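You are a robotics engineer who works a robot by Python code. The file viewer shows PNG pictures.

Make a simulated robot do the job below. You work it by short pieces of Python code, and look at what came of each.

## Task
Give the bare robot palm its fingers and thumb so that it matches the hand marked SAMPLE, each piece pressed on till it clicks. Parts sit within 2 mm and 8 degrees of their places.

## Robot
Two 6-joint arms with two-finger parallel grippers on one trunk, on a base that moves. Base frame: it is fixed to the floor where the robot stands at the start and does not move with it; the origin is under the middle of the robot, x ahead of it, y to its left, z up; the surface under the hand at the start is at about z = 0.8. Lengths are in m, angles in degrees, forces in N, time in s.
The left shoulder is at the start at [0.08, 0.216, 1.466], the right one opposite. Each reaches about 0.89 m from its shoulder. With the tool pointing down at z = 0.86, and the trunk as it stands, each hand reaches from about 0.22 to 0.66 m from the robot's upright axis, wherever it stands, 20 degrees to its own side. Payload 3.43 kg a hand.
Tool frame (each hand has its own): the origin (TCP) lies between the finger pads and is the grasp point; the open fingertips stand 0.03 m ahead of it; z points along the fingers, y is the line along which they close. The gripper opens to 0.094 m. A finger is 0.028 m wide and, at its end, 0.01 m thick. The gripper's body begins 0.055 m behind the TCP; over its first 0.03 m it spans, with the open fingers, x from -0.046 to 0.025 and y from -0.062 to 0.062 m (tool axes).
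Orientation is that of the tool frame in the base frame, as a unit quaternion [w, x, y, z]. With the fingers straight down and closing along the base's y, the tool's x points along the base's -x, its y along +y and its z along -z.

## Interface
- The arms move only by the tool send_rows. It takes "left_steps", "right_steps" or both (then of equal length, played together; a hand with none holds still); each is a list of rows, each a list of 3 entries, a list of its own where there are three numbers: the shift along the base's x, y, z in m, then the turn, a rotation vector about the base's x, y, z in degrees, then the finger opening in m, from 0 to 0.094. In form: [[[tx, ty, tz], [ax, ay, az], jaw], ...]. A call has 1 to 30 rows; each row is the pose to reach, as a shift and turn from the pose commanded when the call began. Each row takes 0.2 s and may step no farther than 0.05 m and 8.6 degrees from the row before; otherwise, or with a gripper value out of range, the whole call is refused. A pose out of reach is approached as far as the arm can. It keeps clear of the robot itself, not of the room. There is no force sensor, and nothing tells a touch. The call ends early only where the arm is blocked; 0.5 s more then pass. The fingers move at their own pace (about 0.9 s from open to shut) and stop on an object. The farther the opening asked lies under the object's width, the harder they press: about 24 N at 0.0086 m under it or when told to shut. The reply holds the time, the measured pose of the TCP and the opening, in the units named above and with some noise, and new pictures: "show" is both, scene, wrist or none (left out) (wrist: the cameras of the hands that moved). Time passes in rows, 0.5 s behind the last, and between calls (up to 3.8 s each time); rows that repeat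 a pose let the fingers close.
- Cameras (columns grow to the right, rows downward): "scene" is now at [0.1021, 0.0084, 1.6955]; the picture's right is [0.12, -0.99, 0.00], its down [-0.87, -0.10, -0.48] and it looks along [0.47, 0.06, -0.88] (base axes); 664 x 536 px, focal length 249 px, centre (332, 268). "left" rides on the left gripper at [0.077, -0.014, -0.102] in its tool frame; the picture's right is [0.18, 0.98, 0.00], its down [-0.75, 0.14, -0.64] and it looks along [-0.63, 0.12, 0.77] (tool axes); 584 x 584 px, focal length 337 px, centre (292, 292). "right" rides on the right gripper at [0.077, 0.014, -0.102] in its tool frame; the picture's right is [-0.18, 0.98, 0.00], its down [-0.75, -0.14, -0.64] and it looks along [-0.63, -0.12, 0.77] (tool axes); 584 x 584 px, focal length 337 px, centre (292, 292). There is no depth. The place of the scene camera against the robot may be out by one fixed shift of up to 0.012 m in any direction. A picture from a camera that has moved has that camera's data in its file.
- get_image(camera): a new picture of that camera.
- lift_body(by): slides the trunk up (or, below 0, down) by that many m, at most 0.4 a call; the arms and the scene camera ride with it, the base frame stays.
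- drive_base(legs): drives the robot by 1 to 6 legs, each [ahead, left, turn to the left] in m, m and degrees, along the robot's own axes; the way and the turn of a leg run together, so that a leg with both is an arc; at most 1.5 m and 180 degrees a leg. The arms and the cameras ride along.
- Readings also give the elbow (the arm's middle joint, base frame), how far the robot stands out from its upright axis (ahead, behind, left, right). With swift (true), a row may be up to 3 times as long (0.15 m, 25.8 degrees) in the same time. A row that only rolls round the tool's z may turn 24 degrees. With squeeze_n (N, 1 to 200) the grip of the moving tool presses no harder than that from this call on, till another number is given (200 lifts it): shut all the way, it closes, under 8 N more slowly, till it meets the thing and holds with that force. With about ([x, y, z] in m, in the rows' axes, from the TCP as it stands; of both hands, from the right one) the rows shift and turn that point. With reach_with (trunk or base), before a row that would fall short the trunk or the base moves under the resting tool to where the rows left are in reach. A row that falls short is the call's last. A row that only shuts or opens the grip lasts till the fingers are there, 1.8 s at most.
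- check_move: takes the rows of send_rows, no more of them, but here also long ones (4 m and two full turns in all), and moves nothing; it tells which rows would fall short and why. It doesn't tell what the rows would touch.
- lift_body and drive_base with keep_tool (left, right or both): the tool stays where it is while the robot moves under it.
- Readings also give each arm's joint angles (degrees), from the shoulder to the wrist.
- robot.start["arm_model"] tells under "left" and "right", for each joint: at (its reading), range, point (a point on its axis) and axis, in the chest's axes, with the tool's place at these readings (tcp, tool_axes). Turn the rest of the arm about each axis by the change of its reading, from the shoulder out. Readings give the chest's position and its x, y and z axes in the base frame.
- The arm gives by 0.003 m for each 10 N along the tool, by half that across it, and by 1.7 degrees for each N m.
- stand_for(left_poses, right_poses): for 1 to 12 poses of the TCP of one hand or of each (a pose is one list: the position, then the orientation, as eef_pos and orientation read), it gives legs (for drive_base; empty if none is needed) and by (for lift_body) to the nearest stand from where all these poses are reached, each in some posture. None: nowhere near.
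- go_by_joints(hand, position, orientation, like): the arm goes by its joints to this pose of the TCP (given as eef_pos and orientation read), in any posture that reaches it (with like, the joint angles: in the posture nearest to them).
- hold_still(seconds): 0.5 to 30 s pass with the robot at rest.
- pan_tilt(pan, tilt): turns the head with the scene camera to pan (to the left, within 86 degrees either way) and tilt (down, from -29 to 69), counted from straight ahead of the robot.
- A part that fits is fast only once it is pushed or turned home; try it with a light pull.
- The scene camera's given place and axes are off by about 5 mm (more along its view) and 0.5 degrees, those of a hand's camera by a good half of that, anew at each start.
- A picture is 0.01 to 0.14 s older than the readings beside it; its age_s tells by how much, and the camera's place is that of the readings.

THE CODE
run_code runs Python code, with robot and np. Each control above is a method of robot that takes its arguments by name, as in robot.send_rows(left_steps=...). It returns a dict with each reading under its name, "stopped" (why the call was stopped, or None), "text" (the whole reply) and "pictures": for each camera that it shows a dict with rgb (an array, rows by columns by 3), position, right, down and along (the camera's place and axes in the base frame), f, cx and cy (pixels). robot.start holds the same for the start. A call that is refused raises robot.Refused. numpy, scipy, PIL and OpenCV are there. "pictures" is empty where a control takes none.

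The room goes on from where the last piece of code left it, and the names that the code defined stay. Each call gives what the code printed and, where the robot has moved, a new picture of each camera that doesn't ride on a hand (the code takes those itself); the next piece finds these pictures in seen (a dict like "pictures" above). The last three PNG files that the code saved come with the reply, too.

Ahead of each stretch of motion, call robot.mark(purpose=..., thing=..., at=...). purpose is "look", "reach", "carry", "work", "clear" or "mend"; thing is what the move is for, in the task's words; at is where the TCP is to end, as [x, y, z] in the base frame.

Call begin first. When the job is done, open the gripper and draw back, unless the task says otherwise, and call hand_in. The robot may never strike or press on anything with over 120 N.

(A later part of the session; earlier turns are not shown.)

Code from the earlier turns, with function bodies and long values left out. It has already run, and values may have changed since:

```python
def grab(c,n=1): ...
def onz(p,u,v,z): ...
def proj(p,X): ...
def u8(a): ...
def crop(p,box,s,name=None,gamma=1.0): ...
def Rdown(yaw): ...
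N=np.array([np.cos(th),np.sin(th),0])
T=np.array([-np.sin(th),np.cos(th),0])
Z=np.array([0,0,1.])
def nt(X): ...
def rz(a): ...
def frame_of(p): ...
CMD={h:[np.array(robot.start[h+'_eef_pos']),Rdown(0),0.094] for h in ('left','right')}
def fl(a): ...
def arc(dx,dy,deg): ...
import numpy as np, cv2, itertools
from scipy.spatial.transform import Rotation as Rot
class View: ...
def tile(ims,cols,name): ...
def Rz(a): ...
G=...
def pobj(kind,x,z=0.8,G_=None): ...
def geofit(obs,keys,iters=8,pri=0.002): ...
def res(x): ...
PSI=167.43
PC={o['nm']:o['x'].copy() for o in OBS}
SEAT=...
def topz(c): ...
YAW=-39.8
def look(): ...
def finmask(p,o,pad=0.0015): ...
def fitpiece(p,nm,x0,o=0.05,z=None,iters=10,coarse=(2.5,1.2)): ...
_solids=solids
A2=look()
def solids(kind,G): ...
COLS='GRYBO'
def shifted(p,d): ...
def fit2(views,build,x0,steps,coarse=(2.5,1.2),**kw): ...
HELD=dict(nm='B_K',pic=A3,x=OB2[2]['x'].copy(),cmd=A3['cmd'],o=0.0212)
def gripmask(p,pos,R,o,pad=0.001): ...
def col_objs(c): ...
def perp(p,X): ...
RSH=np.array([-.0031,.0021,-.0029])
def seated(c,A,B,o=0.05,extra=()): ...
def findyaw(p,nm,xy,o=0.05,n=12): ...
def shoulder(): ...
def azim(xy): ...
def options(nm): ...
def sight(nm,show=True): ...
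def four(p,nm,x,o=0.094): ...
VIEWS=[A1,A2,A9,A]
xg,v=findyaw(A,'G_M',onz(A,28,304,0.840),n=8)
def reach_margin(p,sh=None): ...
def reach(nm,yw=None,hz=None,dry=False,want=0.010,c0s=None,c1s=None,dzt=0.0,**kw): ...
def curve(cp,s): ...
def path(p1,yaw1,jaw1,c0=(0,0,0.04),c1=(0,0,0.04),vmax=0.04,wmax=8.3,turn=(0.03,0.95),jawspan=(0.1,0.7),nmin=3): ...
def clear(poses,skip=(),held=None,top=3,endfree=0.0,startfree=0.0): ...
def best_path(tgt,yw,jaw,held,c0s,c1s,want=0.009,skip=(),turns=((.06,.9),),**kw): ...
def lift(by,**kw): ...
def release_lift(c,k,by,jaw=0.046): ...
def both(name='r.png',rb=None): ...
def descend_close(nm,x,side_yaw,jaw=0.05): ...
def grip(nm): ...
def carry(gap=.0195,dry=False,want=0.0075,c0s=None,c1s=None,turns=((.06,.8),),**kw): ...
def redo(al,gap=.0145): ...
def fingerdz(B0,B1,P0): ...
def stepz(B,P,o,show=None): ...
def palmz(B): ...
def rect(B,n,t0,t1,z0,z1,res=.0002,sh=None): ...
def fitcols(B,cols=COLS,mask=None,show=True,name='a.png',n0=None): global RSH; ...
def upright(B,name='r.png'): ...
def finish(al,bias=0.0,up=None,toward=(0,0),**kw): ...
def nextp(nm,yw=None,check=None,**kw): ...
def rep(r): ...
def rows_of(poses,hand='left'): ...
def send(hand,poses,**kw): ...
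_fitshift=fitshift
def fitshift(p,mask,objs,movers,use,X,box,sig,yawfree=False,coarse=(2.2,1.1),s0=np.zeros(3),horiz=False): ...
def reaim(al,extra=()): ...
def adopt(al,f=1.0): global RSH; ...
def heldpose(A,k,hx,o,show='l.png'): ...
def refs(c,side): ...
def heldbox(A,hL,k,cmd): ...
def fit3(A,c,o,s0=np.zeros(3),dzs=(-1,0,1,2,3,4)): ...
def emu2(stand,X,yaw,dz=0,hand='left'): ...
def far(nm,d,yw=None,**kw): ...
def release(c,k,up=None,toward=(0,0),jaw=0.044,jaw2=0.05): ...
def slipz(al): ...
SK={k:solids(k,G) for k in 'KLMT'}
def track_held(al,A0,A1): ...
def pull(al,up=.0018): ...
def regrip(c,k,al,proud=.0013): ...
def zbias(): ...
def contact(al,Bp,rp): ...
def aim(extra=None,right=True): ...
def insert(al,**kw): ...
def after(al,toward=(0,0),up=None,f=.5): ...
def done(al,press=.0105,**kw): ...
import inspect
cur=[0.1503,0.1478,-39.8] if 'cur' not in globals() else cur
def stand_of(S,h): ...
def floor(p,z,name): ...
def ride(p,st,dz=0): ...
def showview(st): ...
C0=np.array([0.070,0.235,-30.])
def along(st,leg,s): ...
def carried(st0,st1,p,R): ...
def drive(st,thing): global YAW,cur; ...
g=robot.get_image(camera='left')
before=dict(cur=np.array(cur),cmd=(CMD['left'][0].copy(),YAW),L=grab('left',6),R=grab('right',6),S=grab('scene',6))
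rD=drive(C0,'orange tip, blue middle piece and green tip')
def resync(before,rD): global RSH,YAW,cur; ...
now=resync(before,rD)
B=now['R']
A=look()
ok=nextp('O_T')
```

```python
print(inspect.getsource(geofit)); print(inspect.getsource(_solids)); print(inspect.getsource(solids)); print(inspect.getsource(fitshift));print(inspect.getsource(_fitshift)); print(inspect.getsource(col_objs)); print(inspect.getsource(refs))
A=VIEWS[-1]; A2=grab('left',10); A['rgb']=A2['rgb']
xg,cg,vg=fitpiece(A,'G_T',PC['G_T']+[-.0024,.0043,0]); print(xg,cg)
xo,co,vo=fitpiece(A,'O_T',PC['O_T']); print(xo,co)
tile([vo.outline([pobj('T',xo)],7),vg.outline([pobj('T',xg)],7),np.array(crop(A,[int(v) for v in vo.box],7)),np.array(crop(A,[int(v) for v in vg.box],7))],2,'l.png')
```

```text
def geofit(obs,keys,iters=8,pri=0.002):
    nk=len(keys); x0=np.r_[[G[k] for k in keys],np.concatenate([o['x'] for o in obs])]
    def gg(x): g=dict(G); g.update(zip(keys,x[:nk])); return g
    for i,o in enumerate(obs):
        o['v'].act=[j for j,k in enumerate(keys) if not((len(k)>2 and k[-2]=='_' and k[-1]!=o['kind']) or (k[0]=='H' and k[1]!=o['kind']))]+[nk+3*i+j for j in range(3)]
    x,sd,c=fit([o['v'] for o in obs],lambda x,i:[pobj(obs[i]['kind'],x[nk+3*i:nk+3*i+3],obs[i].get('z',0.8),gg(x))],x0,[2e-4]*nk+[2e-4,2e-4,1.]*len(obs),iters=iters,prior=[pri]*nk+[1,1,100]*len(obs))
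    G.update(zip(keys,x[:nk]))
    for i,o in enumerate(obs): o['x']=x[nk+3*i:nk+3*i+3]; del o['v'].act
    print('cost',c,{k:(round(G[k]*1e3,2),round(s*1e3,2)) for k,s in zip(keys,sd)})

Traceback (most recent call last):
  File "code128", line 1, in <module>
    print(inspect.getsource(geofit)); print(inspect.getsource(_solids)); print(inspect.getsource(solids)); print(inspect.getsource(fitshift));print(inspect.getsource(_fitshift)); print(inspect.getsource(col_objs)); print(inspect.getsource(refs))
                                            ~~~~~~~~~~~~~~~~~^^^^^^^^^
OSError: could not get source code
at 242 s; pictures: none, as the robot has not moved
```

```python
A=VIEWS[-1]; A2=grab('left',10); A['rgb']=A2['rgb']
xg,cg,vg=fitpiece(A,'G_T',PC['G_T']+[-.0024,.0043,0]); print(xg,cg)
xo,co,vo=fitpiece(A,'O_T',PC['O_T']); print(xo,co)
tile([vo.outline([pobj('T',xo)],7),vg.outline([pobj('T',xg)],7),np.array(crop(A,[int(v) for v in vo.box],7)),np.array(crop(A,[int(v) for v in vg.box],7))],2,'l.png')
```

```text
[  0.52966711   0.32446928 -48.23969124] 0.31824377
[  0.53966202   0.23647928 171.14342784] 0.362999
at 242 s; pictures: l.png
```

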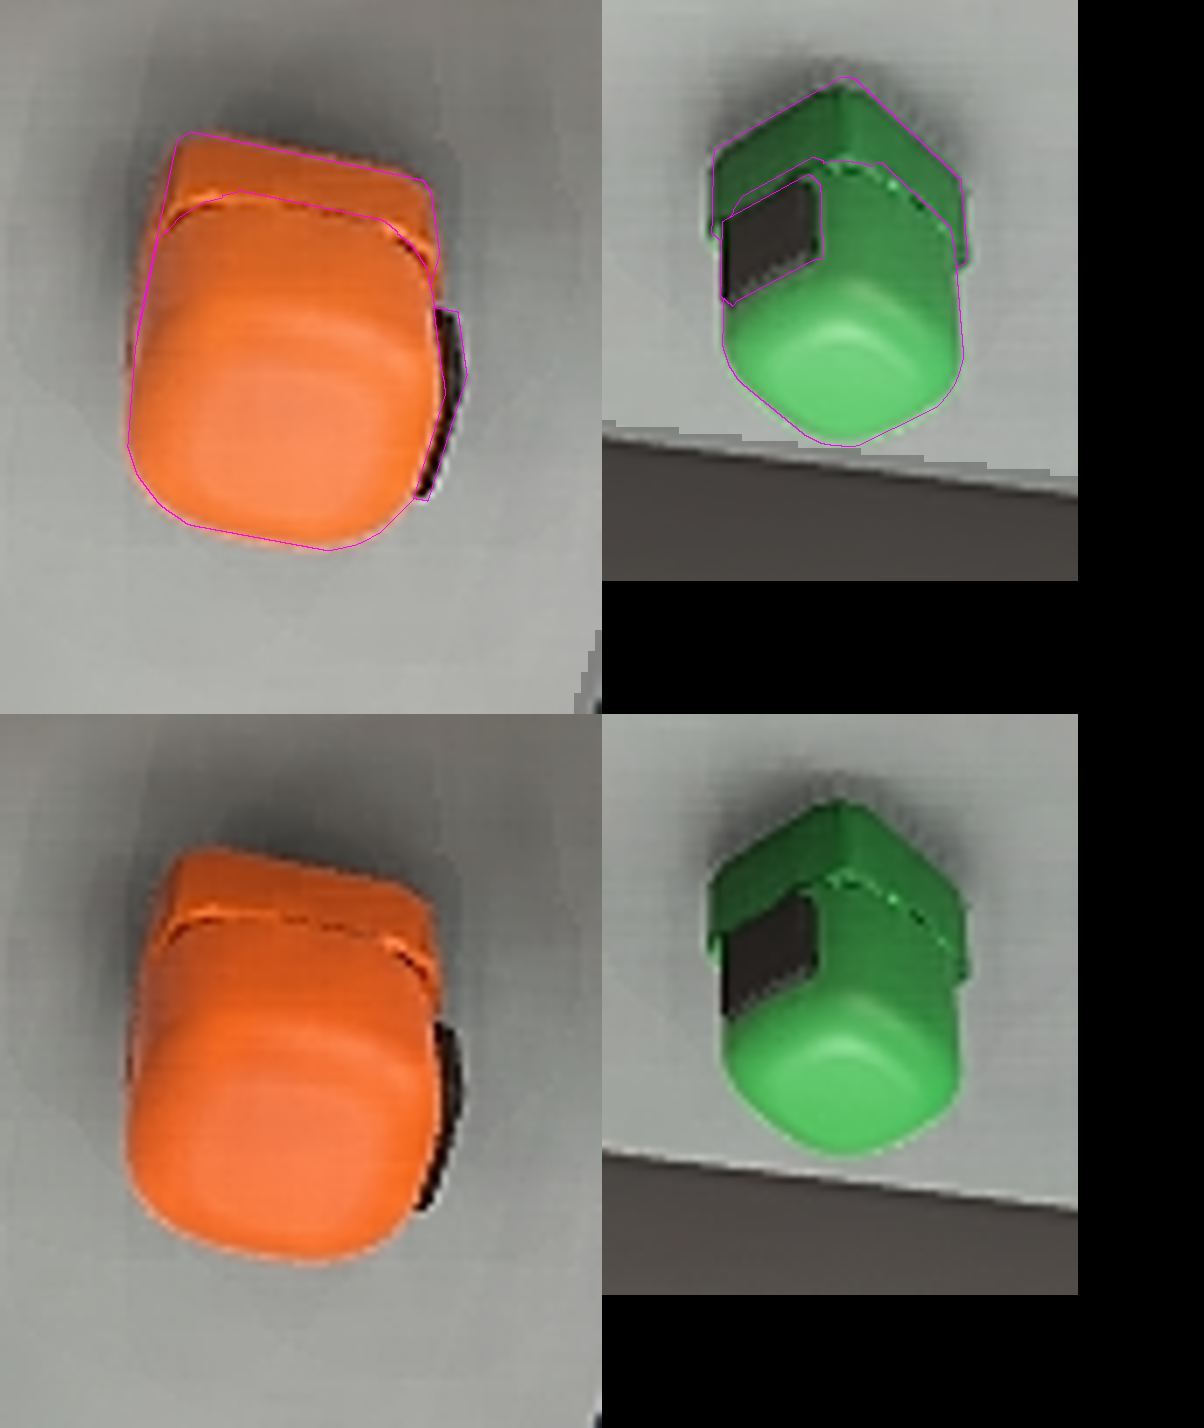

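```python
G0=dict(G)
obs=[dict(v=vo,kind='T',x=xo.copy()),dict(v=vg,kind='T',x=xg.copy())]
geofit(obs,['HT','tD','tW','tr','tpx','tp0','tp1','tpw','Dl_T','Wl_T'],iters=10,pri=.001)
print([o['x'] for o in obs])
tile([vo.outline([pobj('T',obs[0]['x'])],7),vg.outline([pobj('T',obs[1]['x'])],7)],2,'l.png')
```

```text
cost 0.32925513 {'HT': (np.float64(29.59), np.float64(0.07)), 'tD': (np.float64(21.55), np.float64(0.05)), 'tW': (np.float64(19.37), np.float64(0.06)), 'tr': (np.float64(7.12), np.float64(0.06)), 'tpx': (np.float64(12.17), np.float64(0.04)), 'tp0': (np.float64(12.58), np.float64(0.12)), 'tp1': (np.float64(22.59), np.float64(0.12)), 'tpw': (np.float64(10.19), np.float64(0.09)), 'Dl_T': (np.float64(20.02), np.float64(0.07)), 'Wl_T': (np.float64(19.09), np.float64(0.06))}
[array([  0.53967316,   0.23686088, 171.12160513]), array([  0.52970156,   0.32493732, -47.30992794])]
at 242 s; pictures: l.png
```

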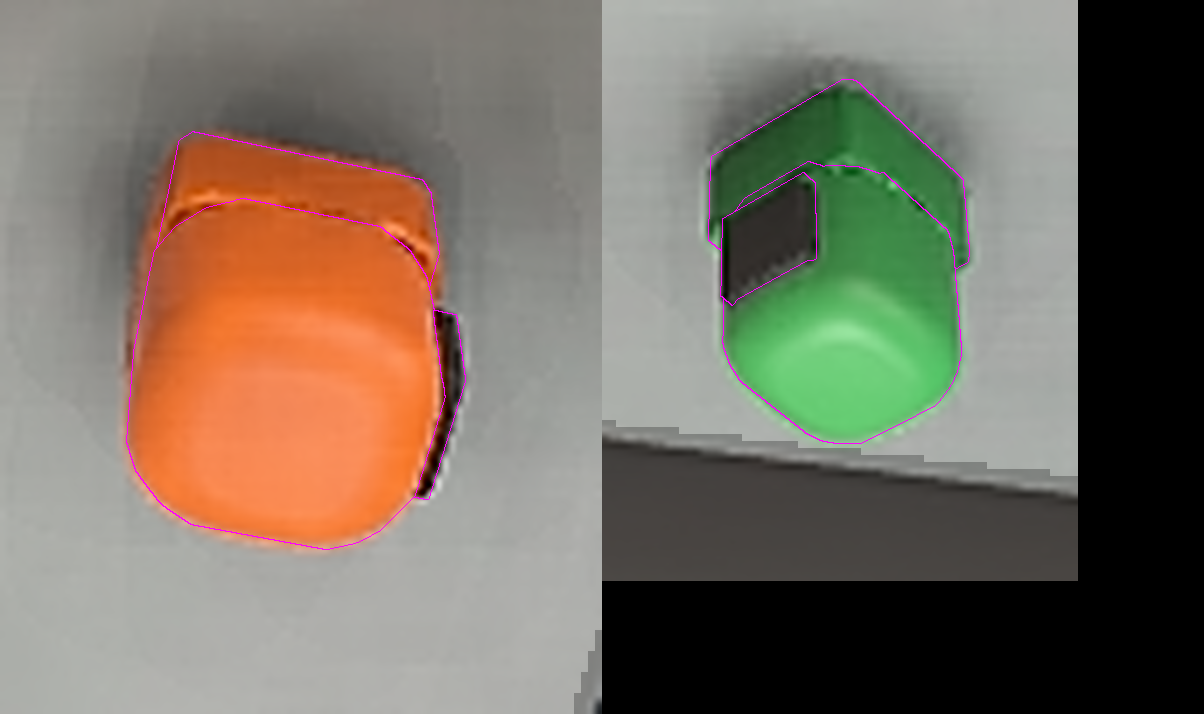

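```python
SK['T']=solids('T',G); PC['O_T']=obs[0]['x'].copy(); PC['G_T']=obs[1]['x'].copy(); PC['B_M'][:2]+=[-.003,.003]
GZ=0.839
grip('O_T'); tile([HELD['v']],1,'l.png'); r=carry(gap=.017,turns=((.1,.8),))
if r: al=aim()
```

```text
t244 [0.5397 0.2369 0.839 ] err [ 6.  -2.9  0.7] 0.2deg o 0.0224 trunk 0.001  
in tool [ 0.39 -0.35 39.  ] yaw -1.8 cost 0.44
12 [('colO', (0.0079, 'held', 11)), ('colB', (0.0248, 'held', 11)), ('colY', (0.0474, 'fin-1', 11))] top z 1.031 every row is in reach
t247 [ 0.4954 -0.0475  1.0266] err [ 5.1 -3.3  1.4] 0.1deg o 0.0224 trunk 0.001  
held in tool [ 0.39 -0.22 39.  ] yaw -0.6 target shift [-3.04  0.49  0.  ] relL [ -2.91   0.49 -17.  ] rel [ -3.04   1.06 -18.13] lam 1.13 res 0.88 cost [0.6  0.79 0.36 0.35]
at 247 s; pictures: scene, l.png, a.png
```

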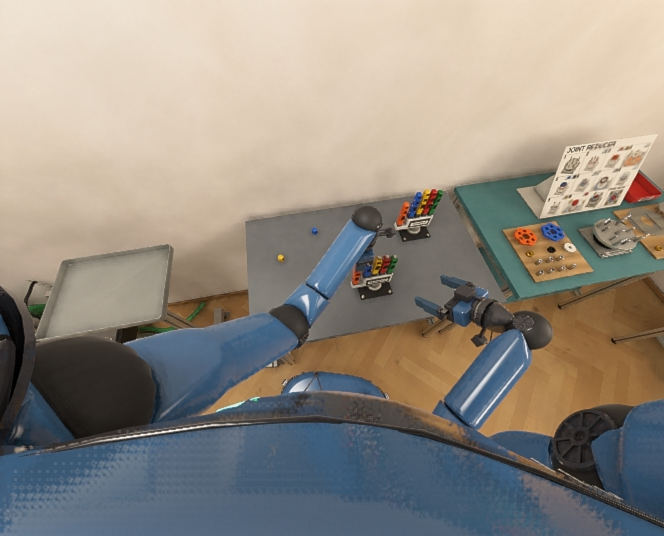

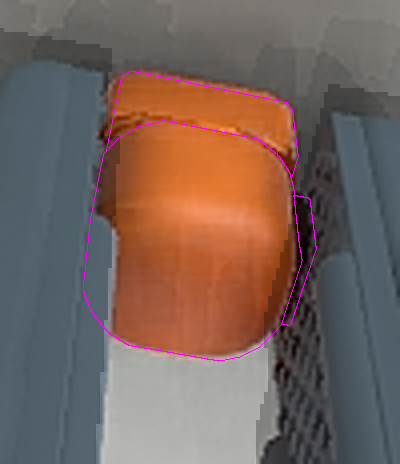

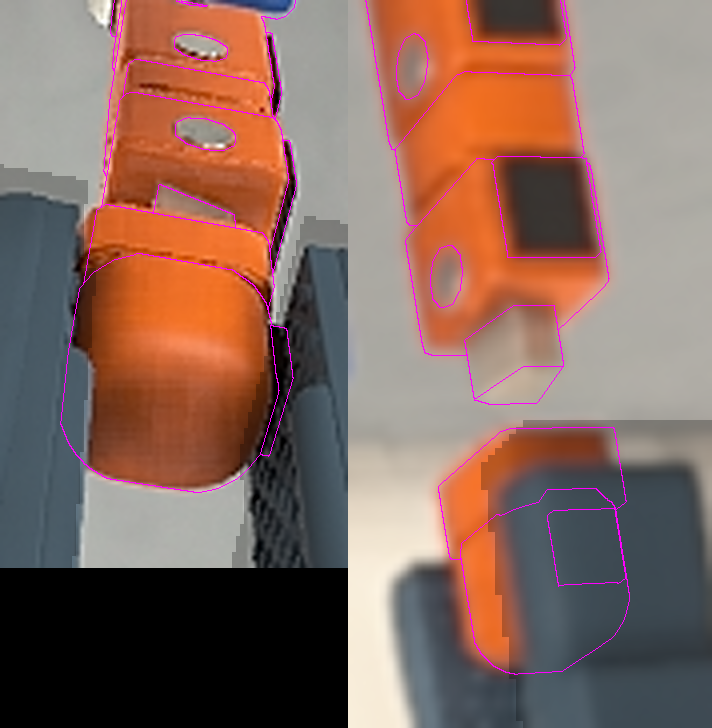

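```python
def joint(al,show=True,yfix=None):
    """held piece against the target from both cameras at once"""
    A,B=al['A'],al['B']; c,k=al['nm'][0],al['nm'][2]; cp,cR=al['cmd'],CMD['left'][1]; o=HELD['o']; H=G['H'+k]+(0 if k=='T' else .01)
    def bx(p,X,m):
        Q=np.array([X+a*N+b*T+z*Z for a in (-.0125,.0125) for b in (-.011,.011) for z in (0,H)]); uv=proj(p,Q); return np.r_[uv.min(0)-m,uv.max(0)+m]
    hL,tL=al['hL'],al['tL']; dL=tL-A['position']; dL/=-dL[2]
    Bs=shifted(B,-RSH); mR=gripmask(Bs,cp,cR,o,pad=.0003)
    vA=View(A,bx(A,hL,8),mask=finmask(A,o)); vB=View(Bs,bx(Bs,hL,6),sig=.9,mask=mR)
    col=[(S,q+(tL-np.r_[SEAT[c][:2],topz(c)]),R) for S,q,R in col_objs(c)]
    def bl(x,i):
        h=hL+N*x[0]+T*x[1]
        return col+[(SK[k],h-(dL*x[2] if i else 0),Rz(PSI+x[3]))]
    x,sd,cc=fit2([vA,vB],bl,[0,0,al.get('lam',0),0],[1.5e-4,1.5e-4,3e-4,.7],coarse=(1.2,),iters=10,use=[len(col)],band=2,step=9)
    h=hL+N*x[0]+T*x[1]; rel=tL+dL*x[2]-h
    print('joint: dn,dt,lam',(x[:3]*1e3).round(2),'yaw %.1f'%x[3],'in tool',(cR.inv().apply(h-cp)*1e3).round(2),'rel',(nt(rel)*1e3).round(2),'cost %.2f'%cc)
    if show: tile([vA.outline(bl(x,0),6,gamma=.7),vB.outline(bl(x,1),10)],2,'a.png')
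    return x,h
x,h=joint(al)
```

```text
joint: dn,dt,lam [-0.03  0.06  1.52] yaw -0.2 in tool [ 0.33 -0.19 39.  ] rel [ -3.05   1.19 -18.52] cost 0.57
at 247 s; pictures: a.png
```

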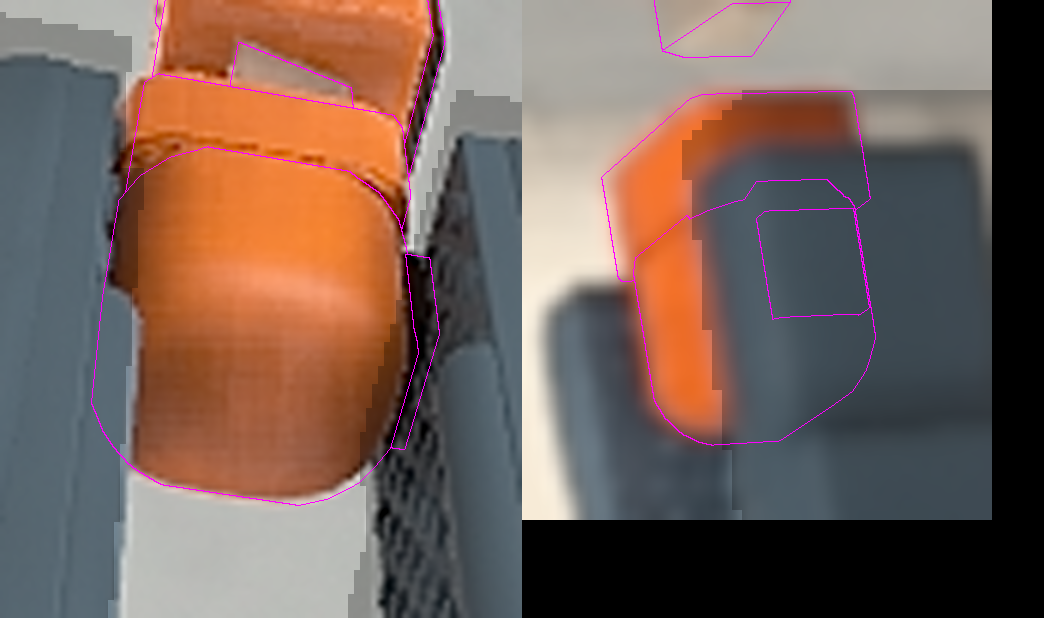

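```python
al['relL']=al['relL']-N*.0004-T*.0003; al['lam']=.0013
ok=done(al,toward=T[:2]*.035); print(ok)
```

```text
using rel [ -3.46   0.84 -18.3 ] turn 0.0
t249 [ 0.4923 -0.0459  0.9978] err [ 5.  -2.1 12.3] 0.8deg o 0.0224 trunk 0.001  
pressed: reading - seat 1.8 mm, slid 0.0 mm, sideways 0.0 px, q 1.00
contact vs aim (mm): camera 0.1 (q 0.99) reading 0.6 -> 0.3
t250 [ 0.4923 -0.0459  1.0109] err [ 5.3 -2.2 -0.8] 0.4deg o 0.0224 trunk 0.001  
pressed by 10.7 mm; pulled: rose 0.0 mm, slid 0.1 mm q 1.00
HOLDS
map shift [-1.6  0.5  0. ]
clear [('colO', (0.0074, 'fin-1', 0)), ('colB', (0.0176, 'tip-1', 0))] tips over top 0.009 every row is in reach
t252 [ 0.4999 -0.0118  1.0392] err [ 5.6 -2.1  0.8] 0.3deg o 0.0496 trunk 0.001  
O dz mm [ 0.06 -0.05  0.09 -0.21] dt -0.36 cost 0.30
top joint: -0.30 mm over the one below
True
at 252 s; pictures: scene, r.png
```

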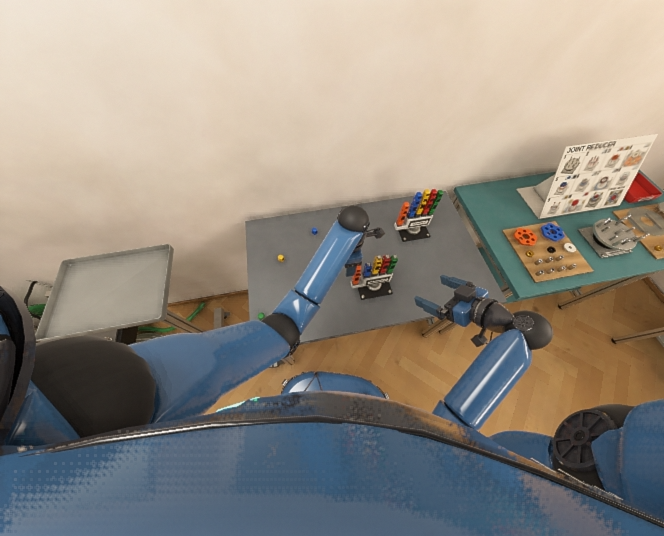

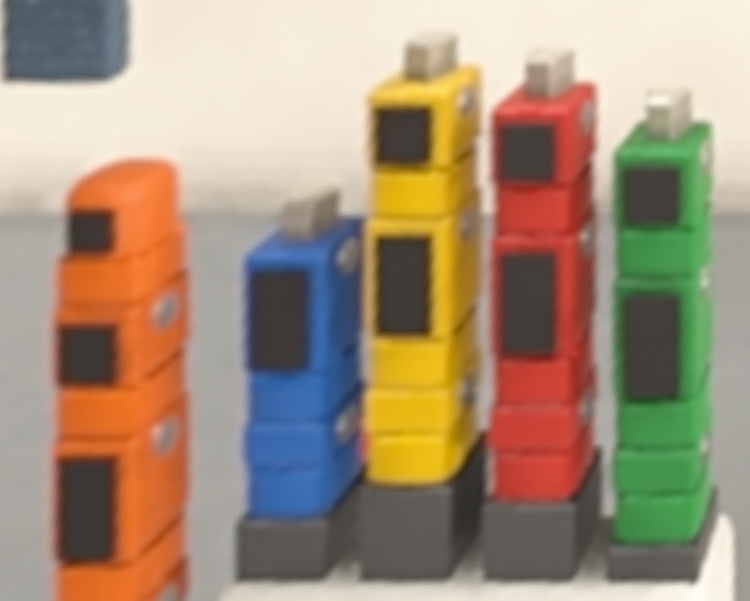

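```python
PC['G_T'][:2]+=[.0011,-.0004]   # it was measured from this stand already
ok=nextp('G_T'); print(ok)
```

```text
[(180, 1, 42.7, 53, -35, -145), (429, -1, -137.3, -127, -215, 215)]
12 [('G_T', (0.0159, 'tip1', 11)), ('B_M', (0.0211, 'fin1', 11)), ('colO', (0.0213, 'tip-1', 0)), ('colB', (0.0647, 'tip-1', 0))] every row is in reach | grasp: every row is in reach margin 0.132
t255 [0.5298 0.3251 0.8696] err [ 4.5 -2.9  0.8] 0.2deg o 0.0496 trunk 0.001  
G_T [  0.5298   0.3214 -45.5174] moved [-0.  -3.7  1.8] cost 0.28
True
at 255 s; pictures: scene, l.png
```

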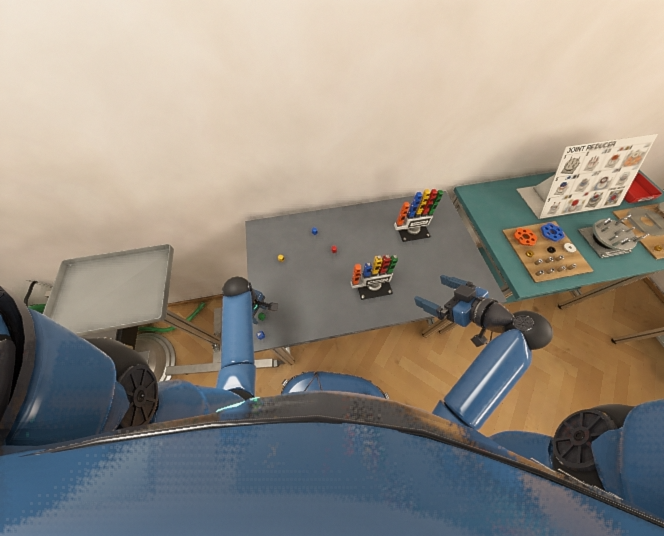

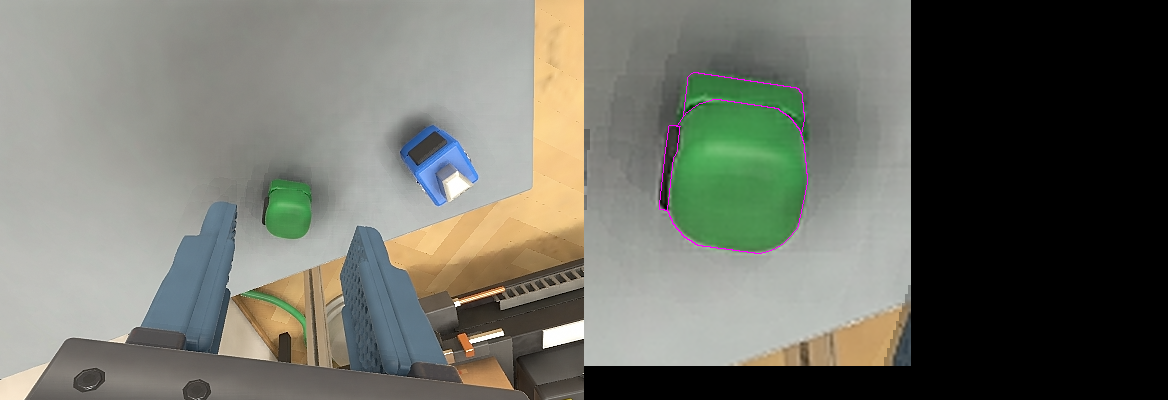

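```python
xb,cb,vb=fitpiece(VIEWS[-1],'B_M',PC['B_M']); print(xb,cb,(xb-PC['B_M']))
if cb<.8: PC['B_M']=xb
x=PC['G_T']; ps=path(np.r_[x[:2],GZ],x[2]+90,.05,c0=(0,0,-.005),c1=(0,0,.015),vmax=.02); cl=clear(ps); print(cl)
assert cl[0][1][0]>.005
grip('G_T'); tile([HELD['v']],1,'l.png'); r=carry(gap=.017,turns=((.1,.8),),dry=True)
```

```text
[  0.46118702   0.34323649 -83.05654256] 0.5719731 [ 0.00067944 -0.00451254 -0.07000337]
[('G_T', (0.0106, 'tip-1', 0)), ('B_M', (0.0137, 'fin1', 2)), ('Y_T', (0.1909, 'body', 2))]
t257 [0.5298 0.3214 0.839 ] err [ 4.2 -1.8  0.8] 0.1deg o 0.0225 trunk 0.001  
in tool [-1.24  0.65 39.  ] yaw 1.1 cost 0.29
27 [('colR', (0.0057, 'held', 22)), ('colG', (0.0085, 'held', 24)), ('colY', (0.0146, 'tip1', 21))] top z 1.065 every row is in reach
NOT MOVED
at 257 s; pictures: scene, l.png
```

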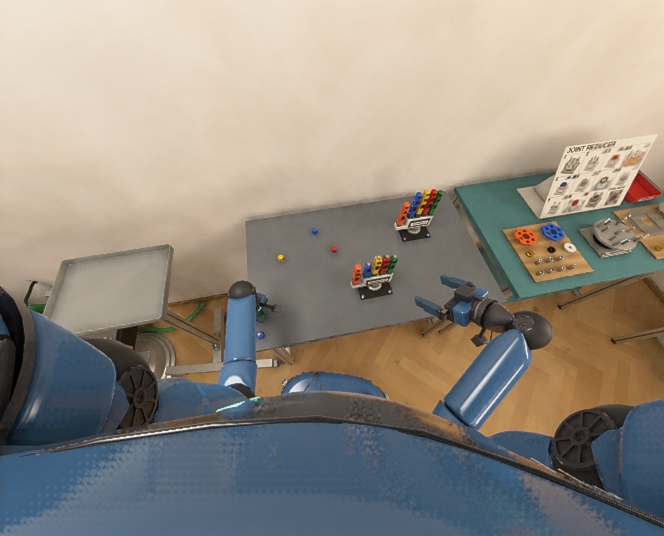

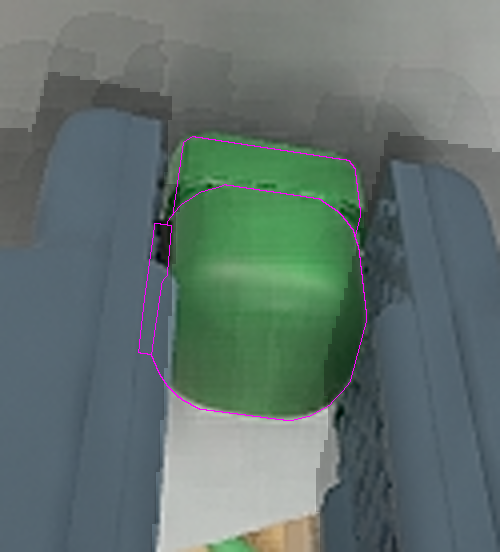

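```python
c1s=[[T*t_+N*a+Z*h,Z*h2] for t_,a in ((.12,0),(.12,.03),(.16,.02)) for h in (.025,.035,.045) for h2 in (.022,.03)]
r=carry(gap=.017,turns=((.1,.8),),c1s=c1s,want=.0084,c0s=[Z*.12,Z*.16,Z*.2],dry=True)
```

```text
26 [('colR', (0.0093, 'held', 23)), ('colY', (0.0111, 'held', 21)), ('colG', (0.0127, 'held', 24))] top z 1.081 every row is in reach
NOT MOVED
at 257 s; pictures: scene
```

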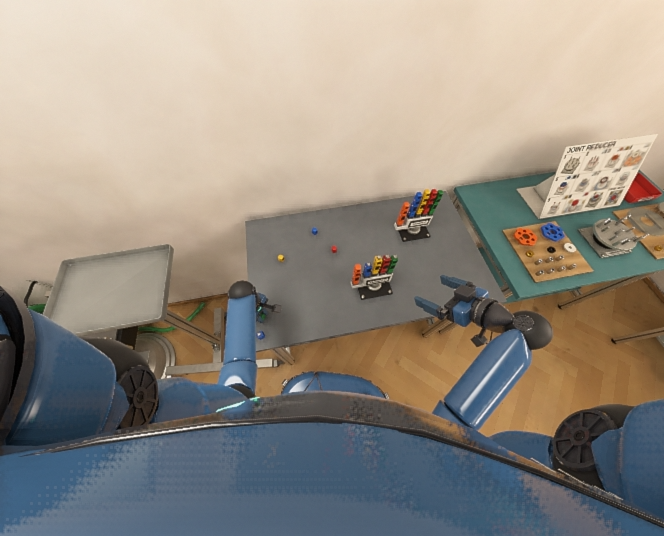

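```python
r=carry(gap=.017,turns=((.1,.8),),c1s=c1s,want=.0084,c0s=[Z*.12,Z*.16,Z*.2])
if r: al=aim()
```

```text
26 [('colR', (0.0093, 'held', 23)), ('colY', (0.0111, 'held', 21)), ('colG', (0.0127, 'held', 24))] top z 1.081 every row is in reach
t262 [ 0.4718 -0.1731  1.0608] err [ 5.9 -3.7  0.4] 0.3deg o 0.0225 trunk 0.001  
held in tool [-1.05  0.66 39.  ] yaw -1.4 target shift [-1.65  3.38  0.  ] relL [ -1.66   3.18 -17.  ] rel [ -1.52   2.44 -18.51] lam 1.51 res -0.44 cost [0.4  0.66 0.22 0.55]
at 262 s; pictures: scene, a.png
```

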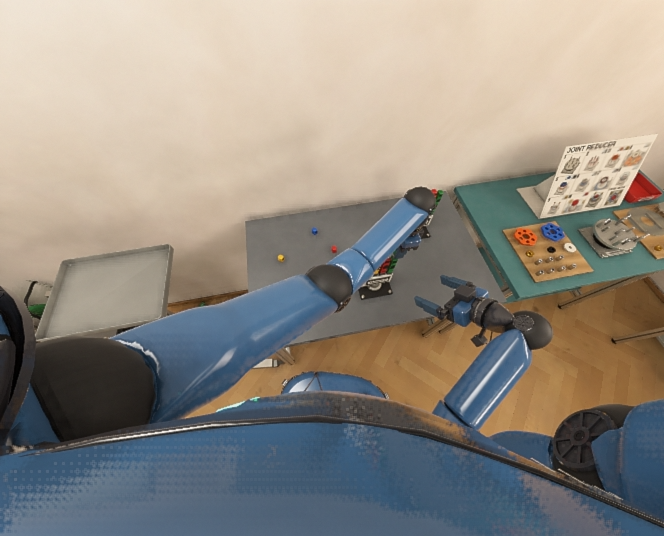

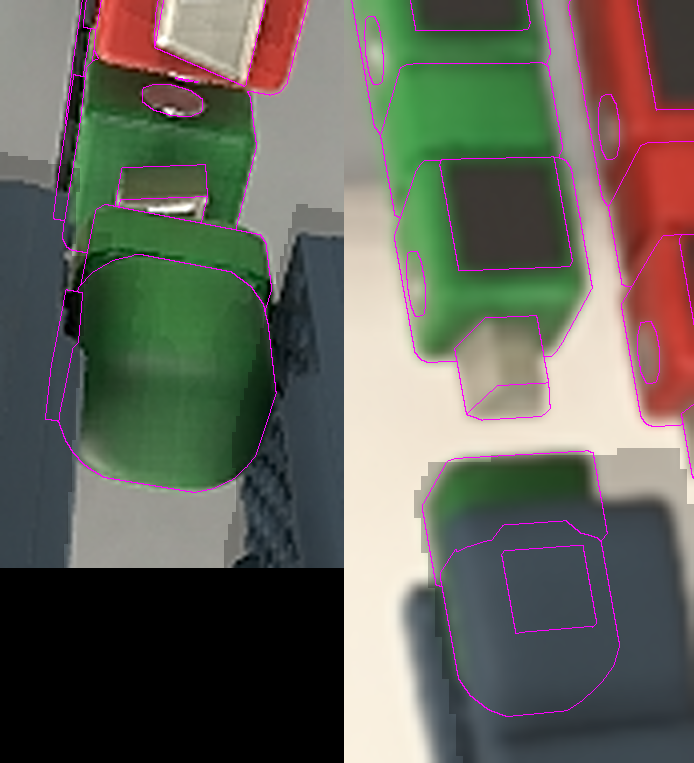

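```python
def rightfit(al,show=True):
    """held piece in the right camera with the fingers masked by their colour"""
    A,B=al['A'],al['B']; c,k=al['nm'][0],al['nm'][2]; cp,cR=al['cmd'],CMD['left'][1]; o=HELD['o']
    hL,tL=al['hL'],al['tL']; dL=tL-A['position']; dL/=-dL[2]; Bs=shifted(B,-RSH)
    uv=proj(Bs,cp-N*(o/2+.012)-Z*.02); fc=np.median(B['rgb'][int(uv[1])-2:int(uv[1])+3,int(uv[0])-4:int(uv[0])+5].reshape(-1,3),0)
    im=B['rgb']; ch=im/im.sum(2,keepdims=True); fin=(np.linalg.norm(ch-fc/fc.sum(),axis=2)<.035)&(im.sum(2)<fc.sum()*1.7)
    fin=cv2.morphologyEx(fin.astype(np.uint8),cv2.MORPH_OPEN,np.ones((2,2),np.uint8)); m=cv2.dilate(fin,np.ones((3,3),np.uint8))==0
    m&=gripmask(Bs,cp+Z*.006,cR,o,pad=0)
    Q=np.array([hL+a*N+b*T+z*Z for a in (-.0125,.0125) for b in (-.011,.011) for z in (0,.02)]); u=proj(Bs,Q); vB=View(Bs,np.r_[u.min(0)-5,u.max(0)+5],sig=.9,mask=m)
    st=tL-np.r_[SEAT[c][:2],topz(c)]; col=[(S,q+st,R) for d in COLS if abs(COLS.index(d)-COLS.index(c))<=1 for S,q,R in col_objs(d)]
    bl=lambda x,i: col+[(SK[k],hL+T*x[0]+Z*x[1],Rz(PSI))]
    x,sd,cc=fit2([vB],bl,[0,al.get('lam',0)],[3e-4,3e-4],coarse=(1.2,),iters=10,use=[len(col)],band=2,step=9)
    lam=x[1]; tR=-x[0]+(tL-hL)@T; tLft=(tL-hL+dL*lam)@T
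    print('right camera: lam %.2f, rel T %.2f (left camera with this lam: %.2f) cost %.2f'%(lam*1e3,tR*1e3,tLft*1e3,cc))
    if show: tile([vB.outline(bl(x,0),12)],1,'a.png')
    return lam,tR,tLft
lam,tR,tLf=rightfit(al)
```

```text
right camera: lam 1.85, rel T 2.43 (left camera with this lam: 2.28) cost 0.51
at 262 s; pictures: a.png
```

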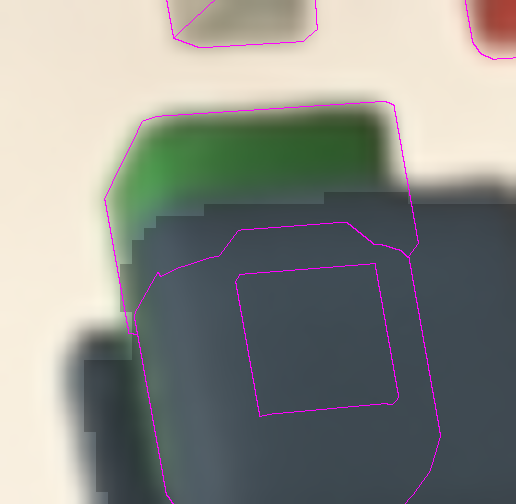

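```python
al['lam']=.00175
ok=done(al,toward=(T*.012+N*.0)[:2],up=.03); print(ok)
```

```text
using rel [ -1.5    2.33 -18.75] turn 0.0
t264 [ 0.4708 -0.1705  1.0315] err [ 5.8 -3.9 11.9] 0.6deg o 0.0225 trunk 0.001  
pressed: reading - seat 1.7 mm, slid 0.3 mm, sideways 0.2 px, q 1.00
contact vs aim (mm): camera 0.2 (q 0.99) reading 0.8 -> 0.4
t265 [ 0.4708 -0.1705  1.0445] err [ 6.  -3.9 -1.1] 0.4deg o 0.0225 trunk 0.001  
pressed by 10.6 mm; pulled: rose 0.0 mm, slid 0.0 mm q 1.00
HOLDS
map shift [-0.8  1.3  0. ]
clear [('colG', (0.0082, 'fin1', 0)), ('colR', (0.0087, 'tip1', 0))] tips over top 0.010 every row is in reach
t267 [ 0.4734 -0.1588  1.0745] err [ 5.8 -2.9  0.1] 0.4deg o 0.0505 trunk 0.001  
G dz mm [ 0.62  0.33 -0.06 -0.63] dt 0.38 cost 0.24
top joint: -0.57 mm over the one below
True
at 267 s; pictures: scene, r.png
```

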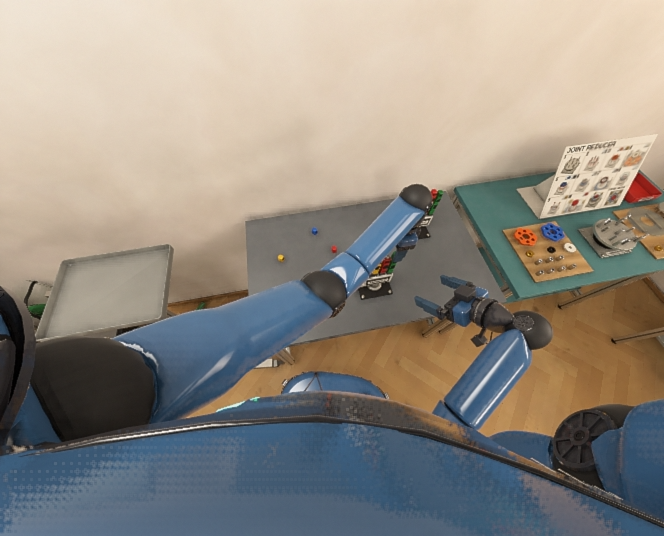

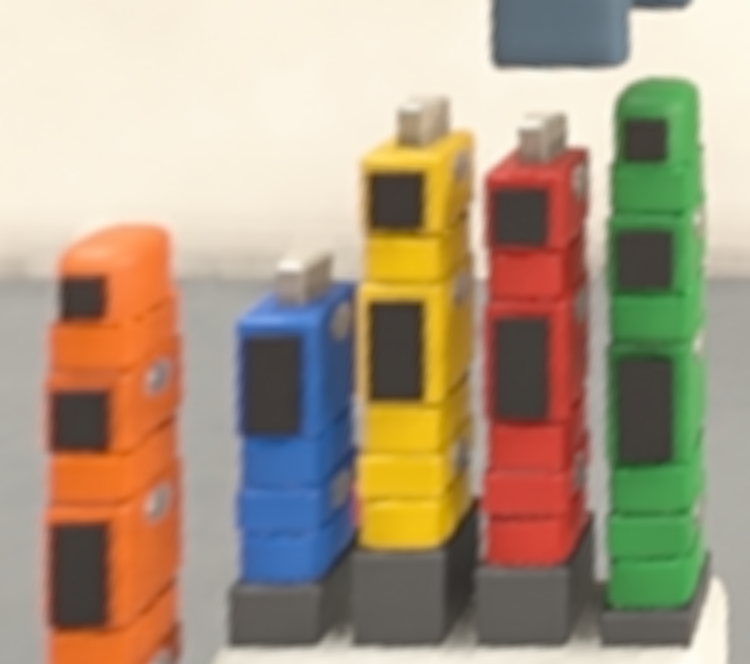

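```python
GZ=0.841; PC['B_M'][:2]=xb[:2]
ok=nextp('B_M',c0s=[T*.15+Z*h for h in (0,.01)]+[T*.2+Z*h for h in (0,.01)],c1s=[N*a+Z*h-T*t_ for a,t_ in ((.0,.02),(.02,.02),(.04,.03)) for h in (.06,.1,.14)]); print(ok)
```

```text
[(219, 1, 6.9, 16, 110, -110), (321, -1, -173.1, -164, -70, 250)]
19 [('colG', (0.0145, 'tip1', 0)), ('B_M', (0.0173, 'tip-1', 18)), ('colY', (0.0175, 'tip1', 2)), ('colO', (0.0238, 'tip1', 4))] every row is in reach | grasp: every row is in reach margin 0.170
t271 [0.4609 0.3443 0.882 ] err [ 5.4 -1.9  1.3] 0.1deg o 0.0505 trunk 0.001  
B_M [  0.4612   0.3433 -83.8244] moved [ 0.4 -0.9 -0.8] cost 0.49
True
at 271 s; pictures: scene, l.png
```

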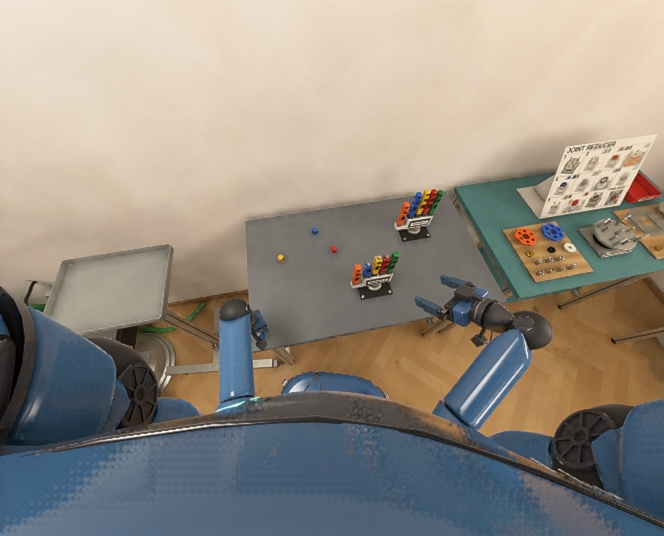

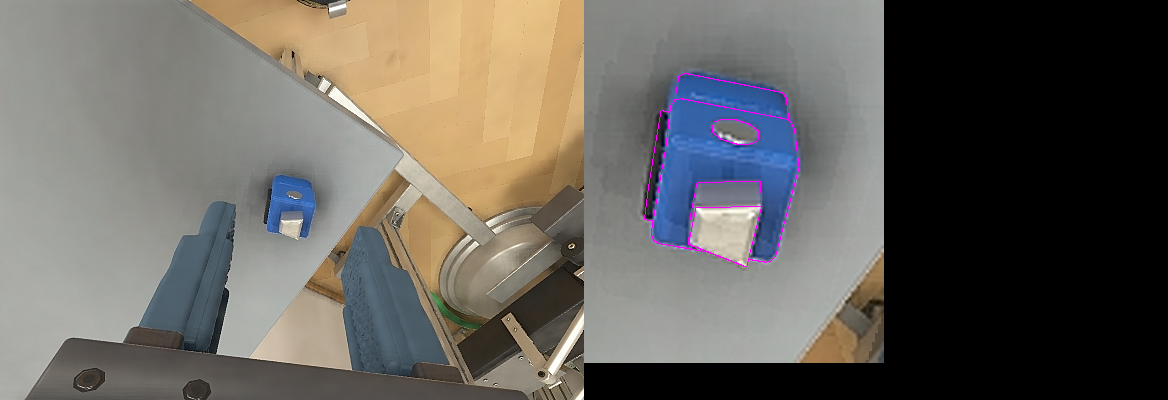

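```python
Afloor=VIEWS[-1]
grip('B_M'); tile([HELD['v']],1,'l.png')
c1s=[[T*t_+N*a+Z*h,Z*h2] for t_,a in ((.1,0),(.1,.03),(.07,.05)) for h in (.005,.015,.025) for h2 in (.008,.016,.024)]
r=carry(gap=.017,turns=((.1,.8),),c1s=c1s,want=.0079,c0s=[Z*.1+N*.02,Z*.15+N*.02,Z*.15+N*.05])
if r: al=aim()
```

```text
t273 [0.4612 0.3433 0.841 ] err [ 5.1 -1.4  0. ] 0.2deg o 0.0229 trunk 0.001  
in tool [-0.39  1.05 41.  ] yaw 0.0 cost 0.54
21 [('colY', (0.0081, 'tip1', 18)), ('colO', (0.0087, 'held', 16)), ('colB', (0.0137, 'held', 18))] top z 1.052 every row is in reach
t278 [ 0.4899 -0.0865  1.0387] err [ 4.2 -3.6 -0.5] 0.2deg o 0.0229 trunk 0.001  
held in tool [-0.3  1.  41. ] yaw -0.4 target shift [-0.44  0.89  0.  ] relL [ -0.38   0.8  -17.  ] rel [ -0.42   1.   -16.59] lam -0.41 res 0.16 cost [0.58 0.66 0.33 0.43]
at 278 s; pictures: scene, l.png, a.png
```

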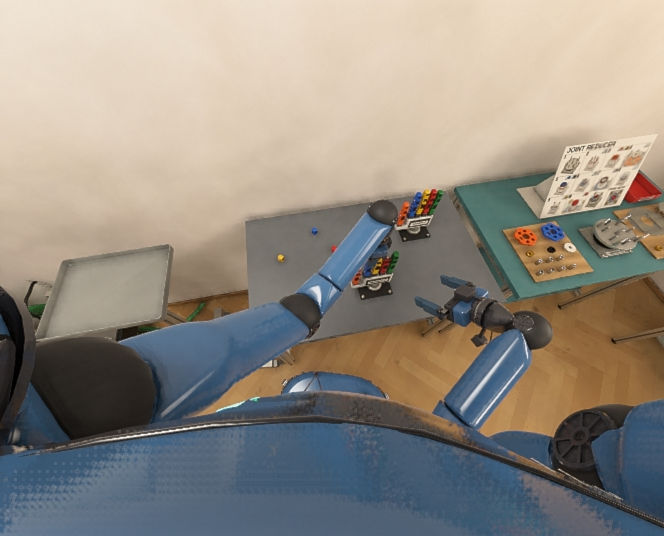

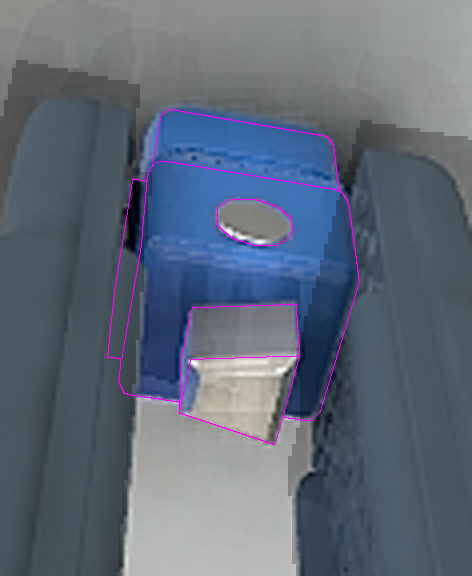

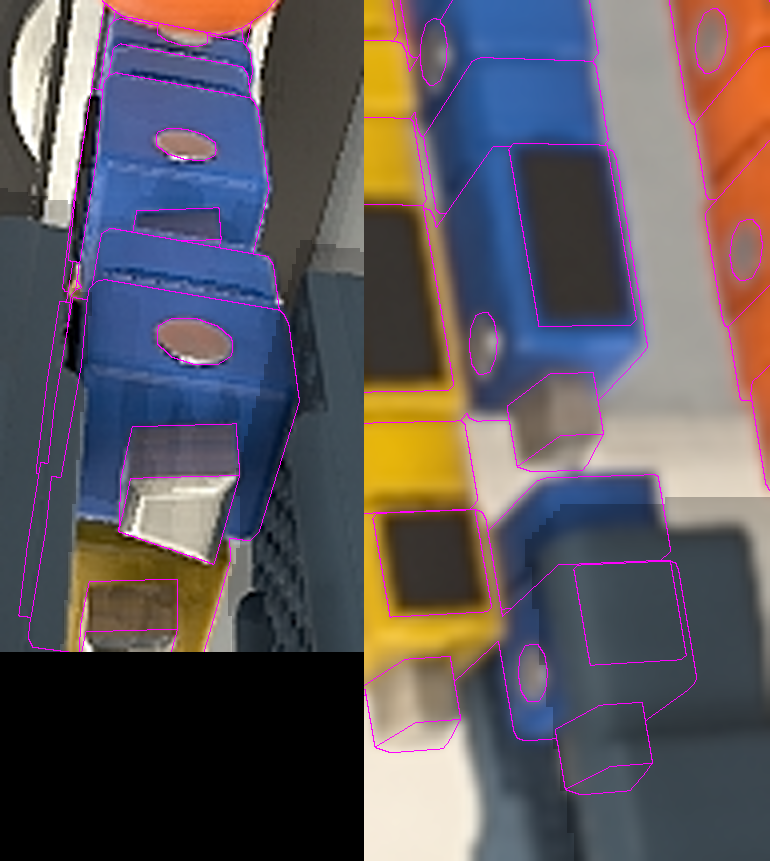

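```python
ok=done(al,toward=(T*.03)[:2]); print(ok)
```

```text
using rel [ -0.42   1.   -16.59] turn 0.0
t280 [ 0.4897 -0.0854  1.0116] err [ 4.3 -2.9 10.7] 0.3deg o 0.0229 trunk 0.001  
pressed: reading - seat 0.2 mm, slid -0.0 mm, sideways 0.1 px, q 1.00
contact vs aim (mm): camera -0.1 (q 0.99) reading 0.1 -> -0.0
t280 [ 0.4897 -0.0854  1.0245] err [ 4.6 -2.9 -2.2] 0.3deg o 0.0229 trunk 0.001  
pressed by 10.5 mm; pulled: rose 0.0 mm, slid -0.0 mm q 1.00
HOLDS
map shift [-0.2  0.5  0. ]
clear [('colB', (0.0083, 'tip1', 0)), ('colY', (0.0091, 'fin1', 0))] tips over top 0.019 every row is in reach
t282 [ 0.4963 -0.0561  1.0597] err [ 5.1 -1.9  2.1] 0.3deg o 0.0497 trunk 0.001  
B dz mm [ 0.36  0.27 -0.1 ] dt -0.35 cost 0.29
top joint: -0.37 mm over the one below
True
at 282 s; pictures: scene, r.png
```

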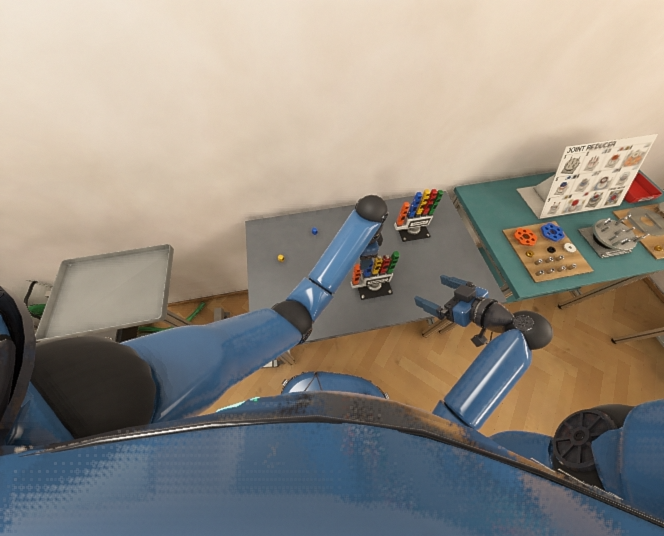

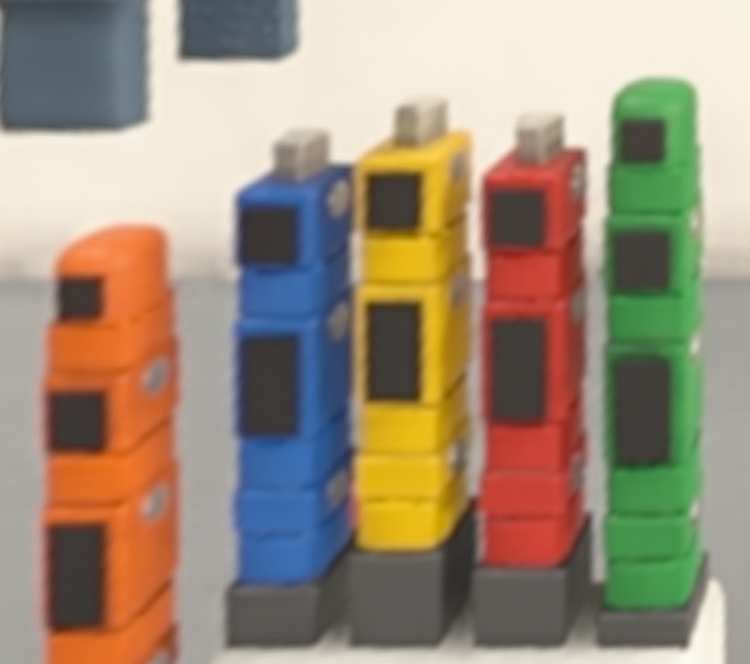

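```python
crop(Afloor,(250,0,420,170),5,'l.png',.8)
for uv,z in (((288,50),0),((294,52),0),((338,15),.03),((338,15),.08),((346,10),.05),((330,14),.05)):
    p=onz(Afloor,*uv,z); print(uv,z,p.round(3),rz(-cur[2]).apply(p-[cur[0],cur[1],0]).round(3))
S=grab('scene',6); crop(S,(230,330,410,410),6,'s.png',.8)
print(onz(S,294,364,0),PC,SEAT,shoulder())
```

```text
(288, 50) 0 [0.456 0.333 0.   ] [0.286 0.278 0.   ]
(294, 52) 0 [0.456 0.348 0.   ] [0.278 0.291 0.   ]
(338, 15) 0.03 [0.362 0.419 0.03 ] [0.161 0.304 0.03 ]
(338, 15) 0.08 [0.363 0.413 0.08 ] [0.164 0.3   0.08 ]
(346, 10) 0.05 [0.349 0.43  0.05 ] [0.145 0.308 0.05 ]
(330, 14) 0.05 [0.366 0.4   0.05 ] [0.174 0.29  0.05 ]
[0.46585905 0.32865986 0.        ] {'R_T': array([ 0.69330602, -0.04886727, -4.66128901]), 'Y_T': array([   0.74095707,    0.17604395, -139.41216877]), 'B_T': array([ 8.15204493e-01, -9.50035458e-03, -1.55206323e+02])} {'G': array([ 0.47157797, -0.17242663,  0.91136591]), 'R': array([ 0.4779696 , -0.14378515,  0.92171291]), 'Y': array([ 0.48436123, -0.11514366,  0.92583341]), 'B': array([ 0.49075287, -0.08650217,  0.91729091]), 'O': array([ 0.49370682, -0.04507562,  0.8772    ])} [0.24978611 0.37899383 1.50787609]
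at 282 s; pictures: l.png, s.png
```

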